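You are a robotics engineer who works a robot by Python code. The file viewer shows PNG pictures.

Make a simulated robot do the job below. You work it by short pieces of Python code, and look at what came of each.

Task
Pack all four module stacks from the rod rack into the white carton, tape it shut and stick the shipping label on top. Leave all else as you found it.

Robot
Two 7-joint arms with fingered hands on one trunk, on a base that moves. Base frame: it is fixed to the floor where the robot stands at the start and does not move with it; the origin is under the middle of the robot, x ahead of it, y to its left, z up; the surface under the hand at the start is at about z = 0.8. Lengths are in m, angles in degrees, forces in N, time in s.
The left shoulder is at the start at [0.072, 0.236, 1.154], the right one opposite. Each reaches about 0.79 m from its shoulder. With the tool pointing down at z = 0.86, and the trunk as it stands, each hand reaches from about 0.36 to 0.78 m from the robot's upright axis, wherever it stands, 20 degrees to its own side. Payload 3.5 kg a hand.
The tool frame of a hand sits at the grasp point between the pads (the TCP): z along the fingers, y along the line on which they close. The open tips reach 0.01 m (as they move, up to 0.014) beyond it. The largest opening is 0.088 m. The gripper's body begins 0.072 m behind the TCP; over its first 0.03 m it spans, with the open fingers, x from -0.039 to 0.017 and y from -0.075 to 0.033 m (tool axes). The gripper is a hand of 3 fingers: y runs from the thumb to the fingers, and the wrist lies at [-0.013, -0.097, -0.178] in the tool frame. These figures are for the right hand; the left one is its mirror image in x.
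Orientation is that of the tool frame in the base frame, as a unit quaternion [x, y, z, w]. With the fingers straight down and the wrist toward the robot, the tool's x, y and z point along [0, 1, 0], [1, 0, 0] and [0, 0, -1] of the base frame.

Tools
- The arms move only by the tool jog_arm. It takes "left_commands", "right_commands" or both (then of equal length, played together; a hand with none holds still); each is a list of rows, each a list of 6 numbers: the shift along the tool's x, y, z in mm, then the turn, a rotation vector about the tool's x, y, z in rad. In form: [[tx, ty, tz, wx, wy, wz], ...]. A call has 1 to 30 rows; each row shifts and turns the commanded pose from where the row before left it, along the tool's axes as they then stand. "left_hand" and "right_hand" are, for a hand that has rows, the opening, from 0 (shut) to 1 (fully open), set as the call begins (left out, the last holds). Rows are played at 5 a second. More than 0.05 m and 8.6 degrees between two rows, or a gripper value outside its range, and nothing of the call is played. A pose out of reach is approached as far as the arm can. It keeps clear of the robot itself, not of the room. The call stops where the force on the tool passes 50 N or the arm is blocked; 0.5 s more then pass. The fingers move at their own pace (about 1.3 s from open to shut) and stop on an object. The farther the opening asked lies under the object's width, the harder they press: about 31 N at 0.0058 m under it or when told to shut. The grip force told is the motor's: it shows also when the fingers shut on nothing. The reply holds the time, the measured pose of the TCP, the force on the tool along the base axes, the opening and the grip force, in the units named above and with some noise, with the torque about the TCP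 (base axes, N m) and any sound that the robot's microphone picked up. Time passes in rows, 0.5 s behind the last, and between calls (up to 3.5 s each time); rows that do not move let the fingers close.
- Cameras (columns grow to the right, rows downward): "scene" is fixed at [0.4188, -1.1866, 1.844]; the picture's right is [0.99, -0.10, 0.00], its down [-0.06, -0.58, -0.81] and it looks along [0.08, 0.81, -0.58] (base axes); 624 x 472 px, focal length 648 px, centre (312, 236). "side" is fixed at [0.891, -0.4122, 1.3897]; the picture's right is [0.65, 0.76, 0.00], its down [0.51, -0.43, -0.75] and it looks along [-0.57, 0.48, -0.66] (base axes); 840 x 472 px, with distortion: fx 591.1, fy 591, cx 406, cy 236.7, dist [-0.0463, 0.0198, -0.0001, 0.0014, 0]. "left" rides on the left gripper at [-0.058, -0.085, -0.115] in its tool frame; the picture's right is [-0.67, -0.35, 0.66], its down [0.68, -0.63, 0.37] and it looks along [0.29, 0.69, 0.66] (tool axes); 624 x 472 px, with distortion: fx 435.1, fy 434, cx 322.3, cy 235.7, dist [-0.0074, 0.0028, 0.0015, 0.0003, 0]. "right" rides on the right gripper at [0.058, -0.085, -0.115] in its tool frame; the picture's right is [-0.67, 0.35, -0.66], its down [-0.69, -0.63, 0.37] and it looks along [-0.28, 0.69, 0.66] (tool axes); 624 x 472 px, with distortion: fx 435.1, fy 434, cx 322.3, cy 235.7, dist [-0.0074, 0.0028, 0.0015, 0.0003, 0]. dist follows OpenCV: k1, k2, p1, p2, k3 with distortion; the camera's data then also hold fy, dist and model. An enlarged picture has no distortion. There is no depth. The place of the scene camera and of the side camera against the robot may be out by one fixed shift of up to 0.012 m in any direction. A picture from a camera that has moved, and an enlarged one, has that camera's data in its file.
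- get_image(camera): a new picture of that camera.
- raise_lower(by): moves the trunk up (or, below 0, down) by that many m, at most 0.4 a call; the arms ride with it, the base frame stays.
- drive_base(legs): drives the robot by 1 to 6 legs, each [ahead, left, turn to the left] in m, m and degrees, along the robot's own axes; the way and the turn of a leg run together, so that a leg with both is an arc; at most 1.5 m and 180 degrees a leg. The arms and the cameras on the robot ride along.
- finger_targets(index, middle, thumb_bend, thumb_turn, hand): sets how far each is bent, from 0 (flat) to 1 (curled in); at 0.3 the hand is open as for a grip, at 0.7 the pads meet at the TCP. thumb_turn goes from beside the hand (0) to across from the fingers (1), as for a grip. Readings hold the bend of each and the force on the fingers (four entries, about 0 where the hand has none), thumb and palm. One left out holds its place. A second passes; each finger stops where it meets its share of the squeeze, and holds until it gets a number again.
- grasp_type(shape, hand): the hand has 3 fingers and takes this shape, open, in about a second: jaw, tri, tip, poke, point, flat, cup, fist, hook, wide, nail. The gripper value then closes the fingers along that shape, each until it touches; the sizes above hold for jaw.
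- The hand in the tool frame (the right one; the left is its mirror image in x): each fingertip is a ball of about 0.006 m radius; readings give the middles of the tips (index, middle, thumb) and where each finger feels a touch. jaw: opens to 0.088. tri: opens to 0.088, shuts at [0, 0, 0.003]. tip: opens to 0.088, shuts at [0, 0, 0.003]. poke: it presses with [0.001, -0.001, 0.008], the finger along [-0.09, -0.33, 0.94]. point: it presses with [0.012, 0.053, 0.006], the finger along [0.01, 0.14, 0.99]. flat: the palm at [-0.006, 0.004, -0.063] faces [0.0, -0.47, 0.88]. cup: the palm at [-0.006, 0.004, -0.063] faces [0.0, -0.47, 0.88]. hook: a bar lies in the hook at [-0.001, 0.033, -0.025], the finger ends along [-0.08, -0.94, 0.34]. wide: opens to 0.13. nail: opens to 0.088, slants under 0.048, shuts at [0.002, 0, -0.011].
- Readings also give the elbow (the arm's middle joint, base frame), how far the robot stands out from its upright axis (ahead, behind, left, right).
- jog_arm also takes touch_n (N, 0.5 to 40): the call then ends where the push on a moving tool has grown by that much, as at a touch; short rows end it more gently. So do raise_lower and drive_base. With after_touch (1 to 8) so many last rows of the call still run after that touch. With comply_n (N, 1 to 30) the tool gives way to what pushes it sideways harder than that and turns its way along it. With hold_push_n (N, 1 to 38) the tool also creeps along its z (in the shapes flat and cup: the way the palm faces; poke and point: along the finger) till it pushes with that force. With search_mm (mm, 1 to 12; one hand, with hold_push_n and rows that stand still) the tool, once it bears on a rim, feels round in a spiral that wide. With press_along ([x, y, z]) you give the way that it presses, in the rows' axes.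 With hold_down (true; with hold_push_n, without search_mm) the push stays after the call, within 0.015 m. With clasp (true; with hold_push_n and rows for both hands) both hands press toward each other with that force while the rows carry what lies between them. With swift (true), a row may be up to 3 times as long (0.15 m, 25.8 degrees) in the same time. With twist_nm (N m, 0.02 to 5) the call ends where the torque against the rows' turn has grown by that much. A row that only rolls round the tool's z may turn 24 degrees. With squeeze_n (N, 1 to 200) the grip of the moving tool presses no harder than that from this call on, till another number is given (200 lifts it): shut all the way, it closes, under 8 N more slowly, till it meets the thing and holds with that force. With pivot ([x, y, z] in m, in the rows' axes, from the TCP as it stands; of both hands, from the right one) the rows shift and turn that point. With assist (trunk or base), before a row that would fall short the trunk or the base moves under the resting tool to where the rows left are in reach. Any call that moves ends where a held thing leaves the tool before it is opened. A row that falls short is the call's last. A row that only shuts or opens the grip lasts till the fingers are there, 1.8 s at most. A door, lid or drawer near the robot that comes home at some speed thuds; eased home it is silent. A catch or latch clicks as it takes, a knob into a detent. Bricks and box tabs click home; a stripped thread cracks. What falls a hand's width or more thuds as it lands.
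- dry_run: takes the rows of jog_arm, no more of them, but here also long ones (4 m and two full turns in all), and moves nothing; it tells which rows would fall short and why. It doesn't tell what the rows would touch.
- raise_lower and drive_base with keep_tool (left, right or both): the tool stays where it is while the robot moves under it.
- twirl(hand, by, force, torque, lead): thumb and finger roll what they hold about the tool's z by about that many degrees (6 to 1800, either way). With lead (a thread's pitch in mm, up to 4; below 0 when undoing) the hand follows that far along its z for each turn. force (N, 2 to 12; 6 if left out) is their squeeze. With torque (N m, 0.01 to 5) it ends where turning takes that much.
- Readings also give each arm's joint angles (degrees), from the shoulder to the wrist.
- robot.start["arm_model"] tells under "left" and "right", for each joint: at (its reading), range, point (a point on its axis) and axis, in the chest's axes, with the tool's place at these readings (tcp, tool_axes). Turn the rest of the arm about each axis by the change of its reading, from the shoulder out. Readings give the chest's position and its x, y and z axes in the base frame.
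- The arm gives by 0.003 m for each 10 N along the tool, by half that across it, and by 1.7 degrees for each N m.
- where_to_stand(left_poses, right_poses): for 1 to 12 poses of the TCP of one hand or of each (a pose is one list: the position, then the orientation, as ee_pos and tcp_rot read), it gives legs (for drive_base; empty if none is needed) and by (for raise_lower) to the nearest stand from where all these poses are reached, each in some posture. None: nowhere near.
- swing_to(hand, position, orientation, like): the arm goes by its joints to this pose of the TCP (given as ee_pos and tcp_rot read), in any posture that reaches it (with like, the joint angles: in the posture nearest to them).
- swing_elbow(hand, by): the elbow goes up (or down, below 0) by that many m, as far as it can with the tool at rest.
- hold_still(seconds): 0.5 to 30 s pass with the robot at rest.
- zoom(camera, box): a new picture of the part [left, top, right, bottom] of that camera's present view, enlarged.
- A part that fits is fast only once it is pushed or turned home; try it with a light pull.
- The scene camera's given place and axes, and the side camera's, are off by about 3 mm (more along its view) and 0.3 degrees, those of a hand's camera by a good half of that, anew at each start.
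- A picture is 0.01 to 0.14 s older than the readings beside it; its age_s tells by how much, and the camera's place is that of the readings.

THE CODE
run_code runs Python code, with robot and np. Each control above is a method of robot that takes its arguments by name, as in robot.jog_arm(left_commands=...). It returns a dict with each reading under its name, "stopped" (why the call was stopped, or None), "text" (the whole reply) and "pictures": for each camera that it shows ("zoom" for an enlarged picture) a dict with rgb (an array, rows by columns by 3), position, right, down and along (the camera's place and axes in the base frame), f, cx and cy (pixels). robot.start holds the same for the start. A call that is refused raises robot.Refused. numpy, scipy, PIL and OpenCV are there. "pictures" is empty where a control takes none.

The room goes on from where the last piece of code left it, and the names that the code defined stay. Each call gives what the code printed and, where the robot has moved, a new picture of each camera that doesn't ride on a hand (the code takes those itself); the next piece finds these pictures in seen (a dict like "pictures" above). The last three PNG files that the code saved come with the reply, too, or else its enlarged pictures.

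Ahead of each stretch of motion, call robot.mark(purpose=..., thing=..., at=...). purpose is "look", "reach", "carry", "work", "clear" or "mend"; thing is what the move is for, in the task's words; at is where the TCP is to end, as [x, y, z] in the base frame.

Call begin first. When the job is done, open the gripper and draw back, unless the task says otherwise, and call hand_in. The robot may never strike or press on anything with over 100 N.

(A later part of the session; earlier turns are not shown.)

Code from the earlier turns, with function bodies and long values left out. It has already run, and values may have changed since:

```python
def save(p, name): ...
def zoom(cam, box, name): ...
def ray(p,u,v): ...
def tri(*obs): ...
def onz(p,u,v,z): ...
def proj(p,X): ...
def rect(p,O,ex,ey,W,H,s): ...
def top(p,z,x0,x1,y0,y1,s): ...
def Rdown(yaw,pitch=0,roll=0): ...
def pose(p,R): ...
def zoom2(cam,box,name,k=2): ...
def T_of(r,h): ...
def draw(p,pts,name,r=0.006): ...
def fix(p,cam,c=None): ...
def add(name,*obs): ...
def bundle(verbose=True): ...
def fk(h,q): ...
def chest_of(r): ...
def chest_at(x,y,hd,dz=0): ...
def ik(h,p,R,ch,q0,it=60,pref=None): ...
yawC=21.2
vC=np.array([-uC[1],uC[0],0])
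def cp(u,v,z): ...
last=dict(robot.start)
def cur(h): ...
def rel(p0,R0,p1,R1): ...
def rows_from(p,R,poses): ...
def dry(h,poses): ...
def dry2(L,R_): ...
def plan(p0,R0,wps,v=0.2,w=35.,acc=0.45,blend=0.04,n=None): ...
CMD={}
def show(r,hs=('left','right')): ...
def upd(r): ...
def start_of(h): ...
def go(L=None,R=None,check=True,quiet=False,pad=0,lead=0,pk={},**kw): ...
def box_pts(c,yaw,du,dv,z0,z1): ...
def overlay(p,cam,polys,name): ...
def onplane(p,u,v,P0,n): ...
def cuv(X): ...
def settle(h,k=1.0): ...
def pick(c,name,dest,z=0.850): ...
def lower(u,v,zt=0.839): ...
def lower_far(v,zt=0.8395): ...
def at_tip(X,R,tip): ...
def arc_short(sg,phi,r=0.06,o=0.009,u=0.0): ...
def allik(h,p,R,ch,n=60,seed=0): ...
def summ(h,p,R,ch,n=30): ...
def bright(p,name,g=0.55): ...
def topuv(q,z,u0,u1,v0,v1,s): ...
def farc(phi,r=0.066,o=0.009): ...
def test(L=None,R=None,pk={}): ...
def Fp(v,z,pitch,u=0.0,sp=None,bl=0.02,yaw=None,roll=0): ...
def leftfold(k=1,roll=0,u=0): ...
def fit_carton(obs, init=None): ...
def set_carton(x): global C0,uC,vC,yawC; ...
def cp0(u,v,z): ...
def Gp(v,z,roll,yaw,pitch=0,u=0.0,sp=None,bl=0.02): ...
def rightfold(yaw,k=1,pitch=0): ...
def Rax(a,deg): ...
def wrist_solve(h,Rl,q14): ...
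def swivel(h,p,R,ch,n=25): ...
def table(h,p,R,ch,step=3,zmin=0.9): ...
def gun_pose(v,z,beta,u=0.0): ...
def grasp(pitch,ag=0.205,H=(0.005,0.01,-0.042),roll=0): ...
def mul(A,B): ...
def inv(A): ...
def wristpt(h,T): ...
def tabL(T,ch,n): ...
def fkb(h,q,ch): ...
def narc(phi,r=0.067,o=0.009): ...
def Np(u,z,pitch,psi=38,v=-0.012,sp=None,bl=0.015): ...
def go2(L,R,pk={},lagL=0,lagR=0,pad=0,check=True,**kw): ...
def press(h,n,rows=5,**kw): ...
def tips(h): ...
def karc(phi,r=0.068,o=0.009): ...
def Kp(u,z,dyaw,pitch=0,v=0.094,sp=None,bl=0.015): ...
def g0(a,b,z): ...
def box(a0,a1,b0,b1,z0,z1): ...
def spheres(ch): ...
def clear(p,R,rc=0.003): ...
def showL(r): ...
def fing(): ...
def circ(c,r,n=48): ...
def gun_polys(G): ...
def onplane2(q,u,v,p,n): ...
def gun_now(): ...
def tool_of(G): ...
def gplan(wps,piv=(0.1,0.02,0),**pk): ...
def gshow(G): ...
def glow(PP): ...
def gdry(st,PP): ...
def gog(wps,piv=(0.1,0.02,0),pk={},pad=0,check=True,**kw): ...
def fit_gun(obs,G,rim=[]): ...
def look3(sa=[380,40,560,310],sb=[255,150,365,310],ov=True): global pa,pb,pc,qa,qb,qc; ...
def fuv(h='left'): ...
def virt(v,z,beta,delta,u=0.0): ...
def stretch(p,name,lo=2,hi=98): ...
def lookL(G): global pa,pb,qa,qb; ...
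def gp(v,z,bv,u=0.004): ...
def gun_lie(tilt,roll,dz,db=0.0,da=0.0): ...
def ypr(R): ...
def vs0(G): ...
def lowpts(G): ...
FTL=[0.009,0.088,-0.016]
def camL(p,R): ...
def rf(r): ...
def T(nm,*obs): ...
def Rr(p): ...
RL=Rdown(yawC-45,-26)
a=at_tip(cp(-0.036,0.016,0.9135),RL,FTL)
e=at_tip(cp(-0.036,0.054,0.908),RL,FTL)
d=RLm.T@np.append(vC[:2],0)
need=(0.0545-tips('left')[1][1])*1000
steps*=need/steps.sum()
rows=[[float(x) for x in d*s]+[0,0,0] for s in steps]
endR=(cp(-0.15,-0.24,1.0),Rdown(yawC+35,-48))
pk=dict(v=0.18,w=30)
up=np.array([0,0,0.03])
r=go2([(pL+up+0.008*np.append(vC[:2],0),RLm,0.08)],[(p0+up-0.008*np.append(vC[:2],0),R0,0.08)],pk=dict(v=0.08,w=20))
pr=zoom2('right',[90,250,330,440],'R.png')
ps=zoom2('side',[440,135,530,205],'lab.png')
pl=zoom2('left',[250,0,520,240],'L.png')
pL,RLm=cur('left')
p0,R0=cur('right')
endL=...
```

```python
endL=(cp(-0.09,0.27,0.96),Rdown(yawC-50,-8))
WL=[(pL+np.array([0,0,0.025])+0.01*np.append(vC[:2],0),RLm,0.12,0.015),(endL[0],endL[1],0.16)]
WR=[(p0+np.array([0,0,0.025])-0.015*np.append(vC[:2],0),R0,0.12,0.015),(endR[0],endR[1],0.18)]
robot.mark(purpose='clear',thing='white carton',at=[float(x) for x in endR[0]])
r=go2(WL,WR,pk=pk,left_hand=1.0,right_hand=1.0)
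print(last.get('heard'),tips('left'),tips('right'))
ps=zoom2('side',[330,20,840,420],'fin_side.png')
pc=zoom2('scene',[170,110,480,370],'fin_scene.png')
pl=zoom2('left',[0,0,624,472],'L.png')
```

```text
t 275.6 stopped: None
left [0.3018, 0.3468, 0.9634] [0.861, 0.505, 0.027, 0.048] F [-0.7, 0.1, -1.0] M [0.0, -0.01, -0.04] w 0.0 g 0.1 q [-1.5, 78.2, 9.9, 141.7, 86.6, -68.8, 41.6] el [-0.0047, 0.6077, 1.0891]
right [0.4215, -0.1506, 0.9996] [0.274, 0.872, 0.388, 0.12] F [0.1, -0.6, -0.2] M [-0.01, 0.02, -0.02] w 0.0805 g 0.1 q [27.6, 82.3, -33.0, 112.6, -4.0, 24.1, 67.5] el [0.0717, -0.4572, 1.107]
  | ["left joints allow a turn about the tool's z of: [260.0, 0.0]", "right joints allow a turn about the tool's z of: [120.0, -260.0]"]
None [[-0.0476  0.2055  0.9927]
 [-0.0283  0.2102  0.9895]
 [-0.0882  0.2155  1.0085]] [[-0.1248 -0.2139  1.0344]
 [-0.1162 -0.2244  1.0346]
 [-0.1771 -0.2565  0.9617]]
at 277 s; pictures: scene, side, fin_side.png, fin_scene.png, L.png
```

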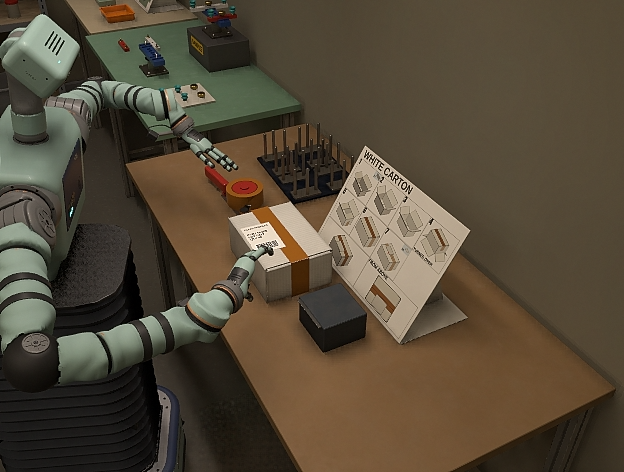

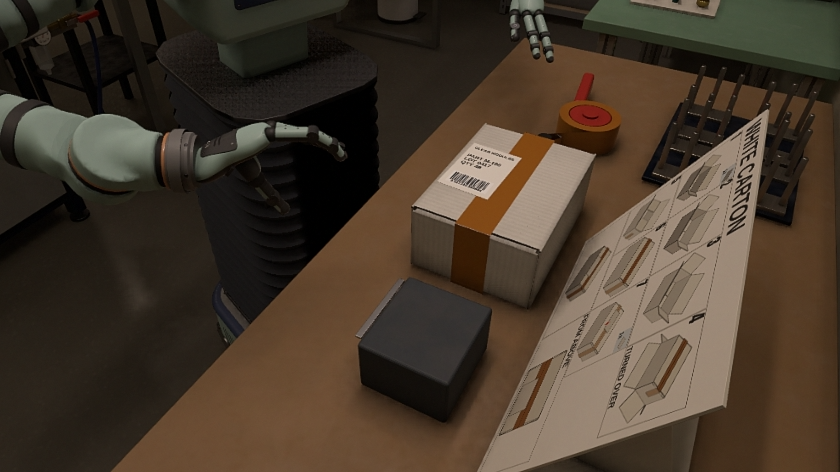

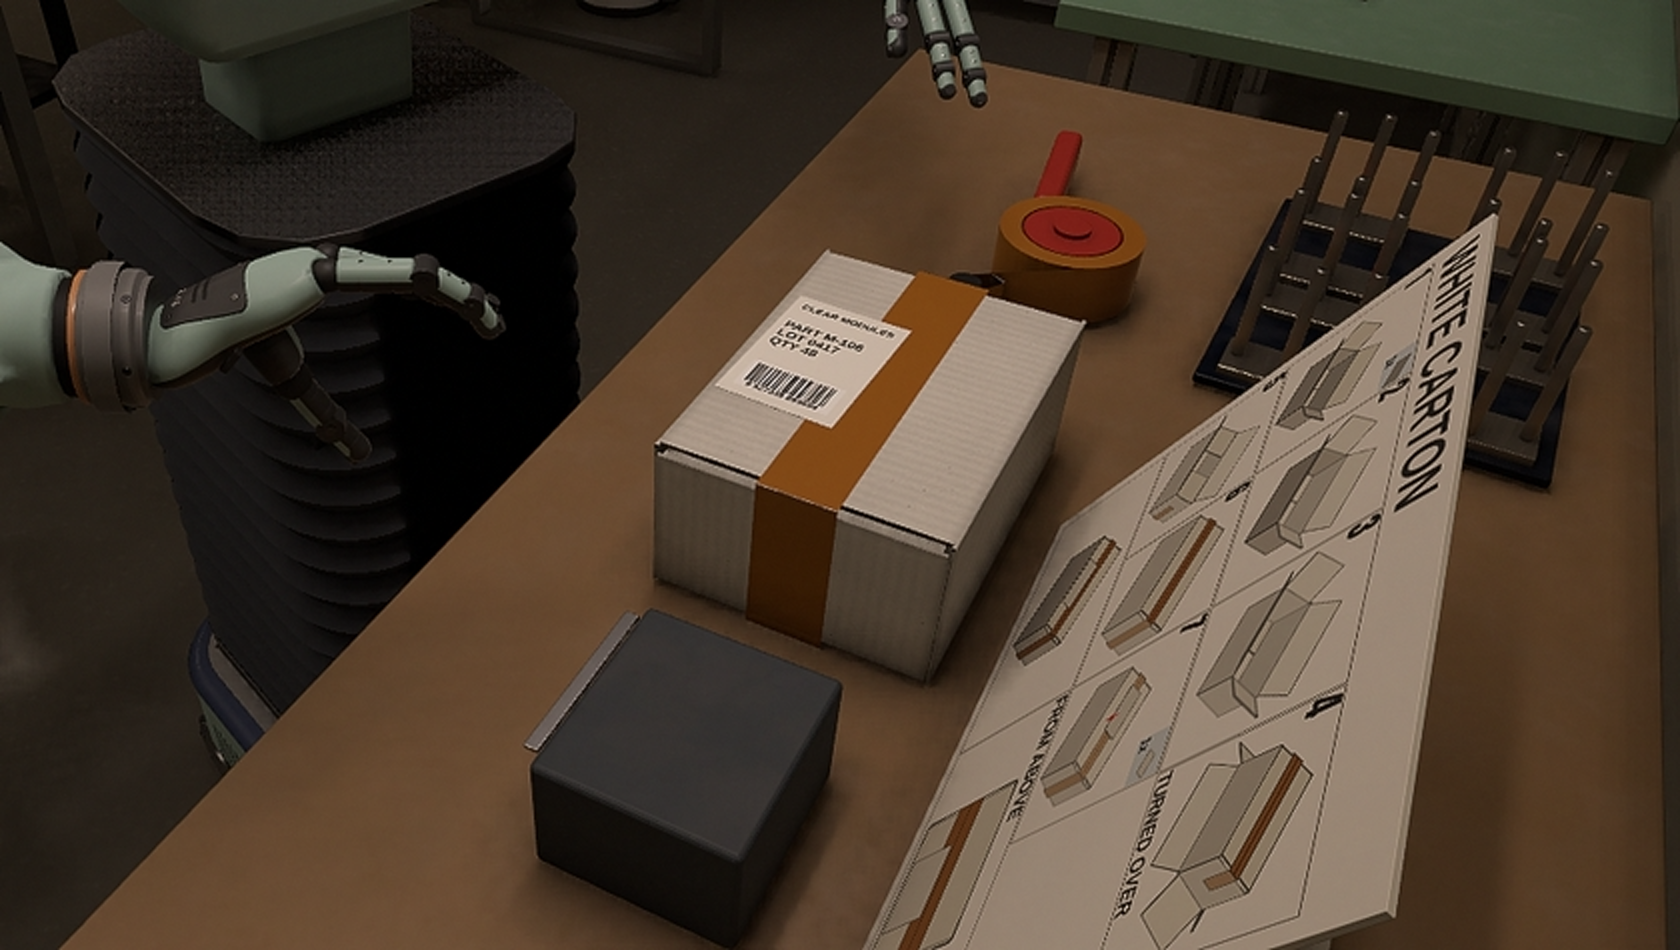

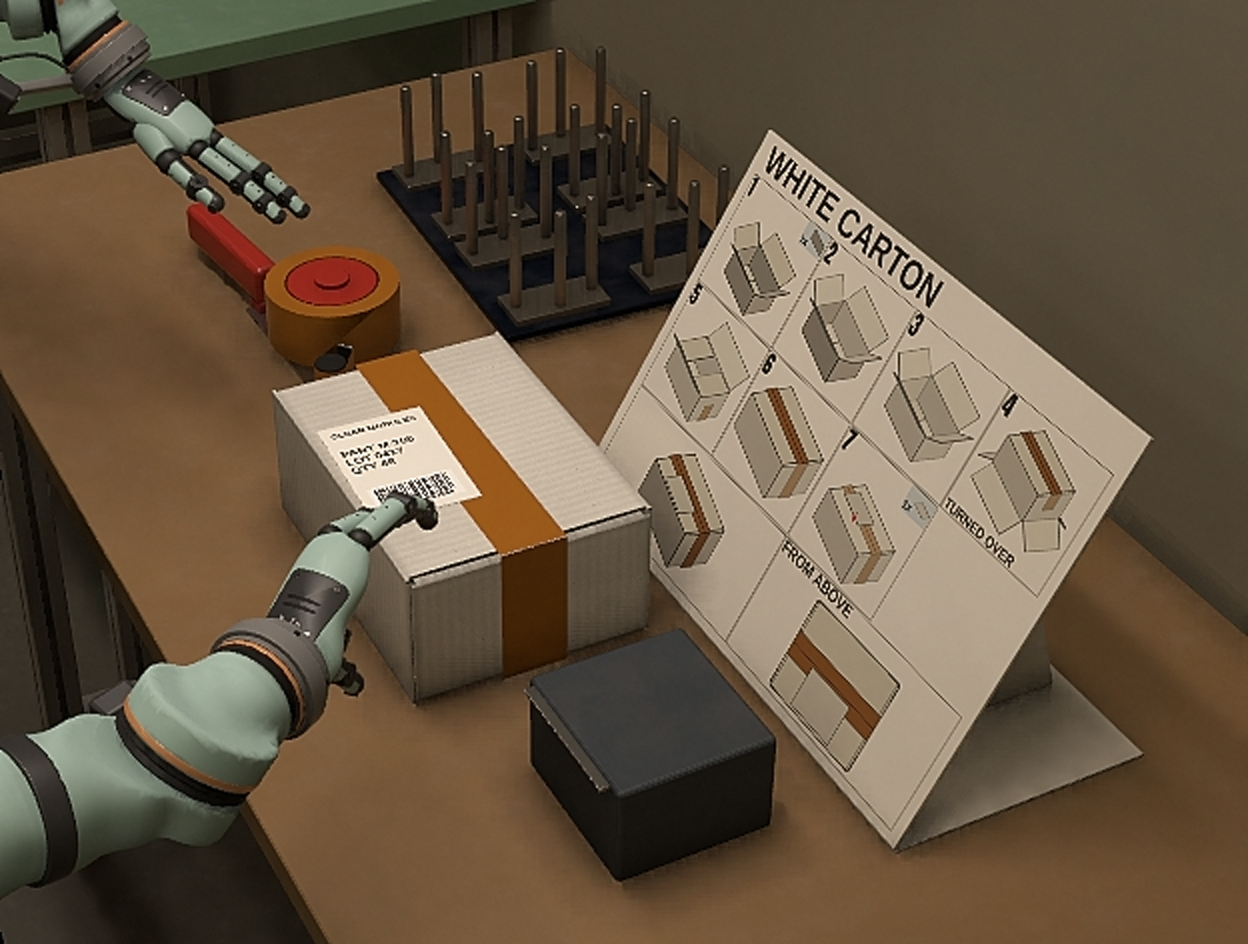

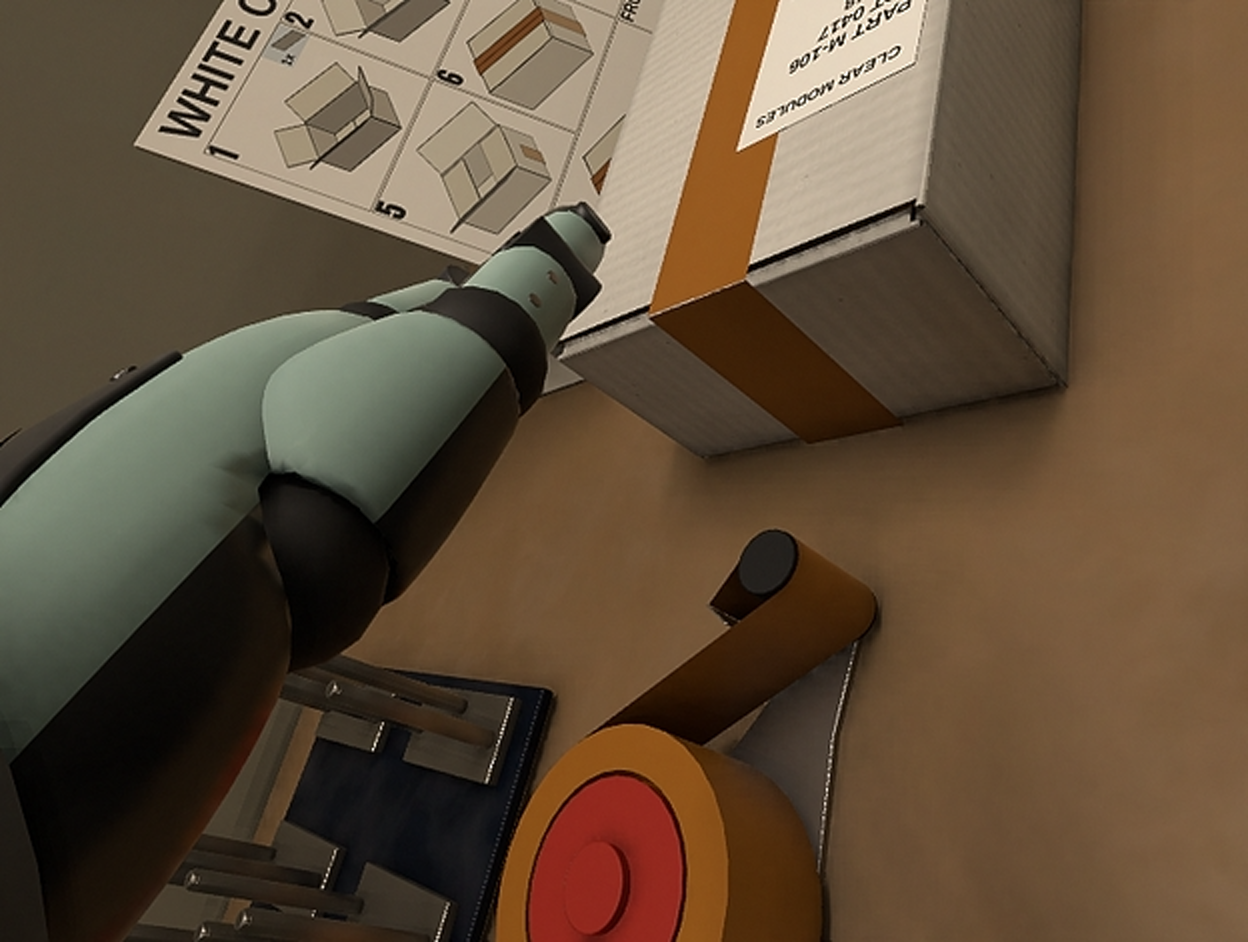

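```python
from PIL import Image
for cam,box in [('scene',(120,100,500,380)),('side',(330,20,840,440))]:
    a=robot.start['pictures'][cam]['rgb']; b=robot.get_image(camera=cam)['pictures'][cam]['rgb']
    A=Image.fromarray(np.asarray(a,np.uint8)).crop(box); B=Image.fromarray(np.asarray(b,np.uint8)).crop(box)
    W=Image.new('RGB',(A.width*2,A.height)); W.paste(A,(0,0)); W.paste(B,(A.width,0))
    W=W.resize((int(W.width*1.8),int(W.height*1.8)),Image.LANCZOS); W.save(f'cmp_{cam}.png')
```

```text
at 280 s; pictures: cmp_scene.png, cmp_side.png
```

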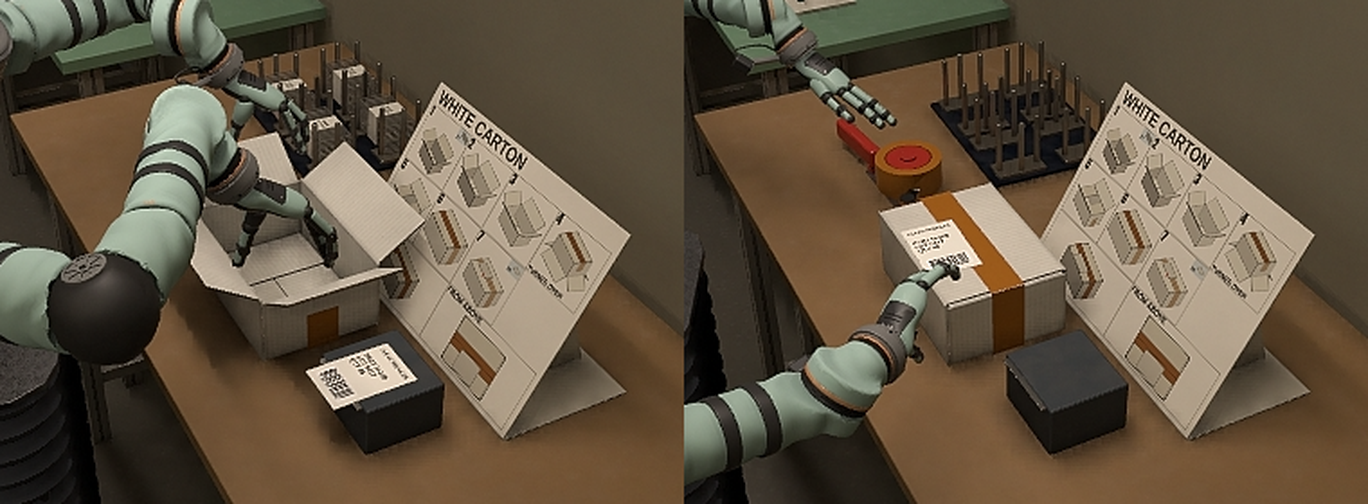

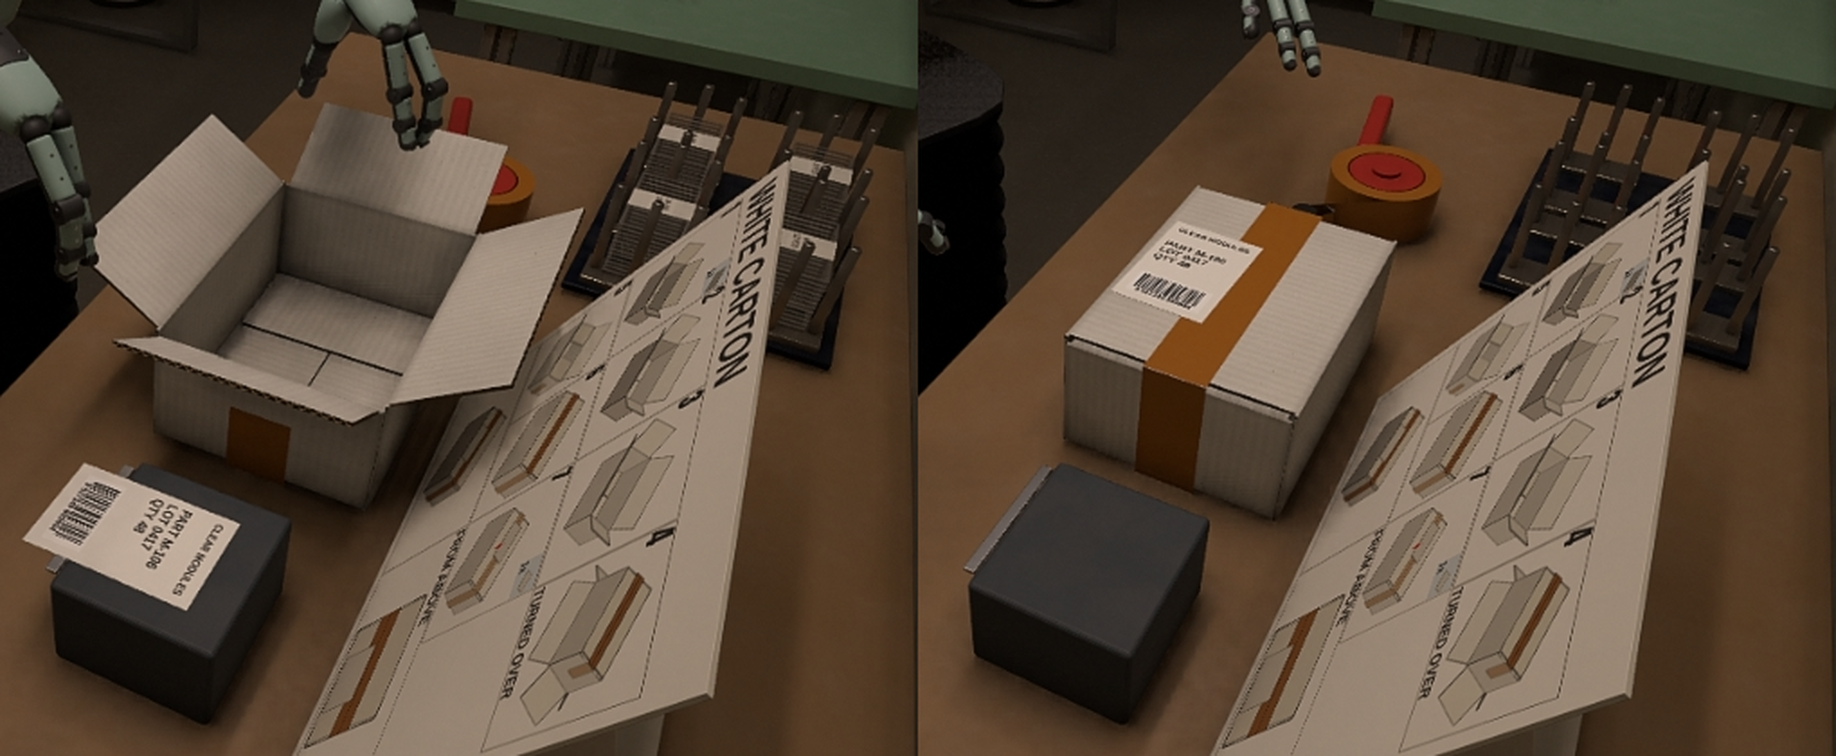

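Request:
hand_in()

```text
Handed in.
```

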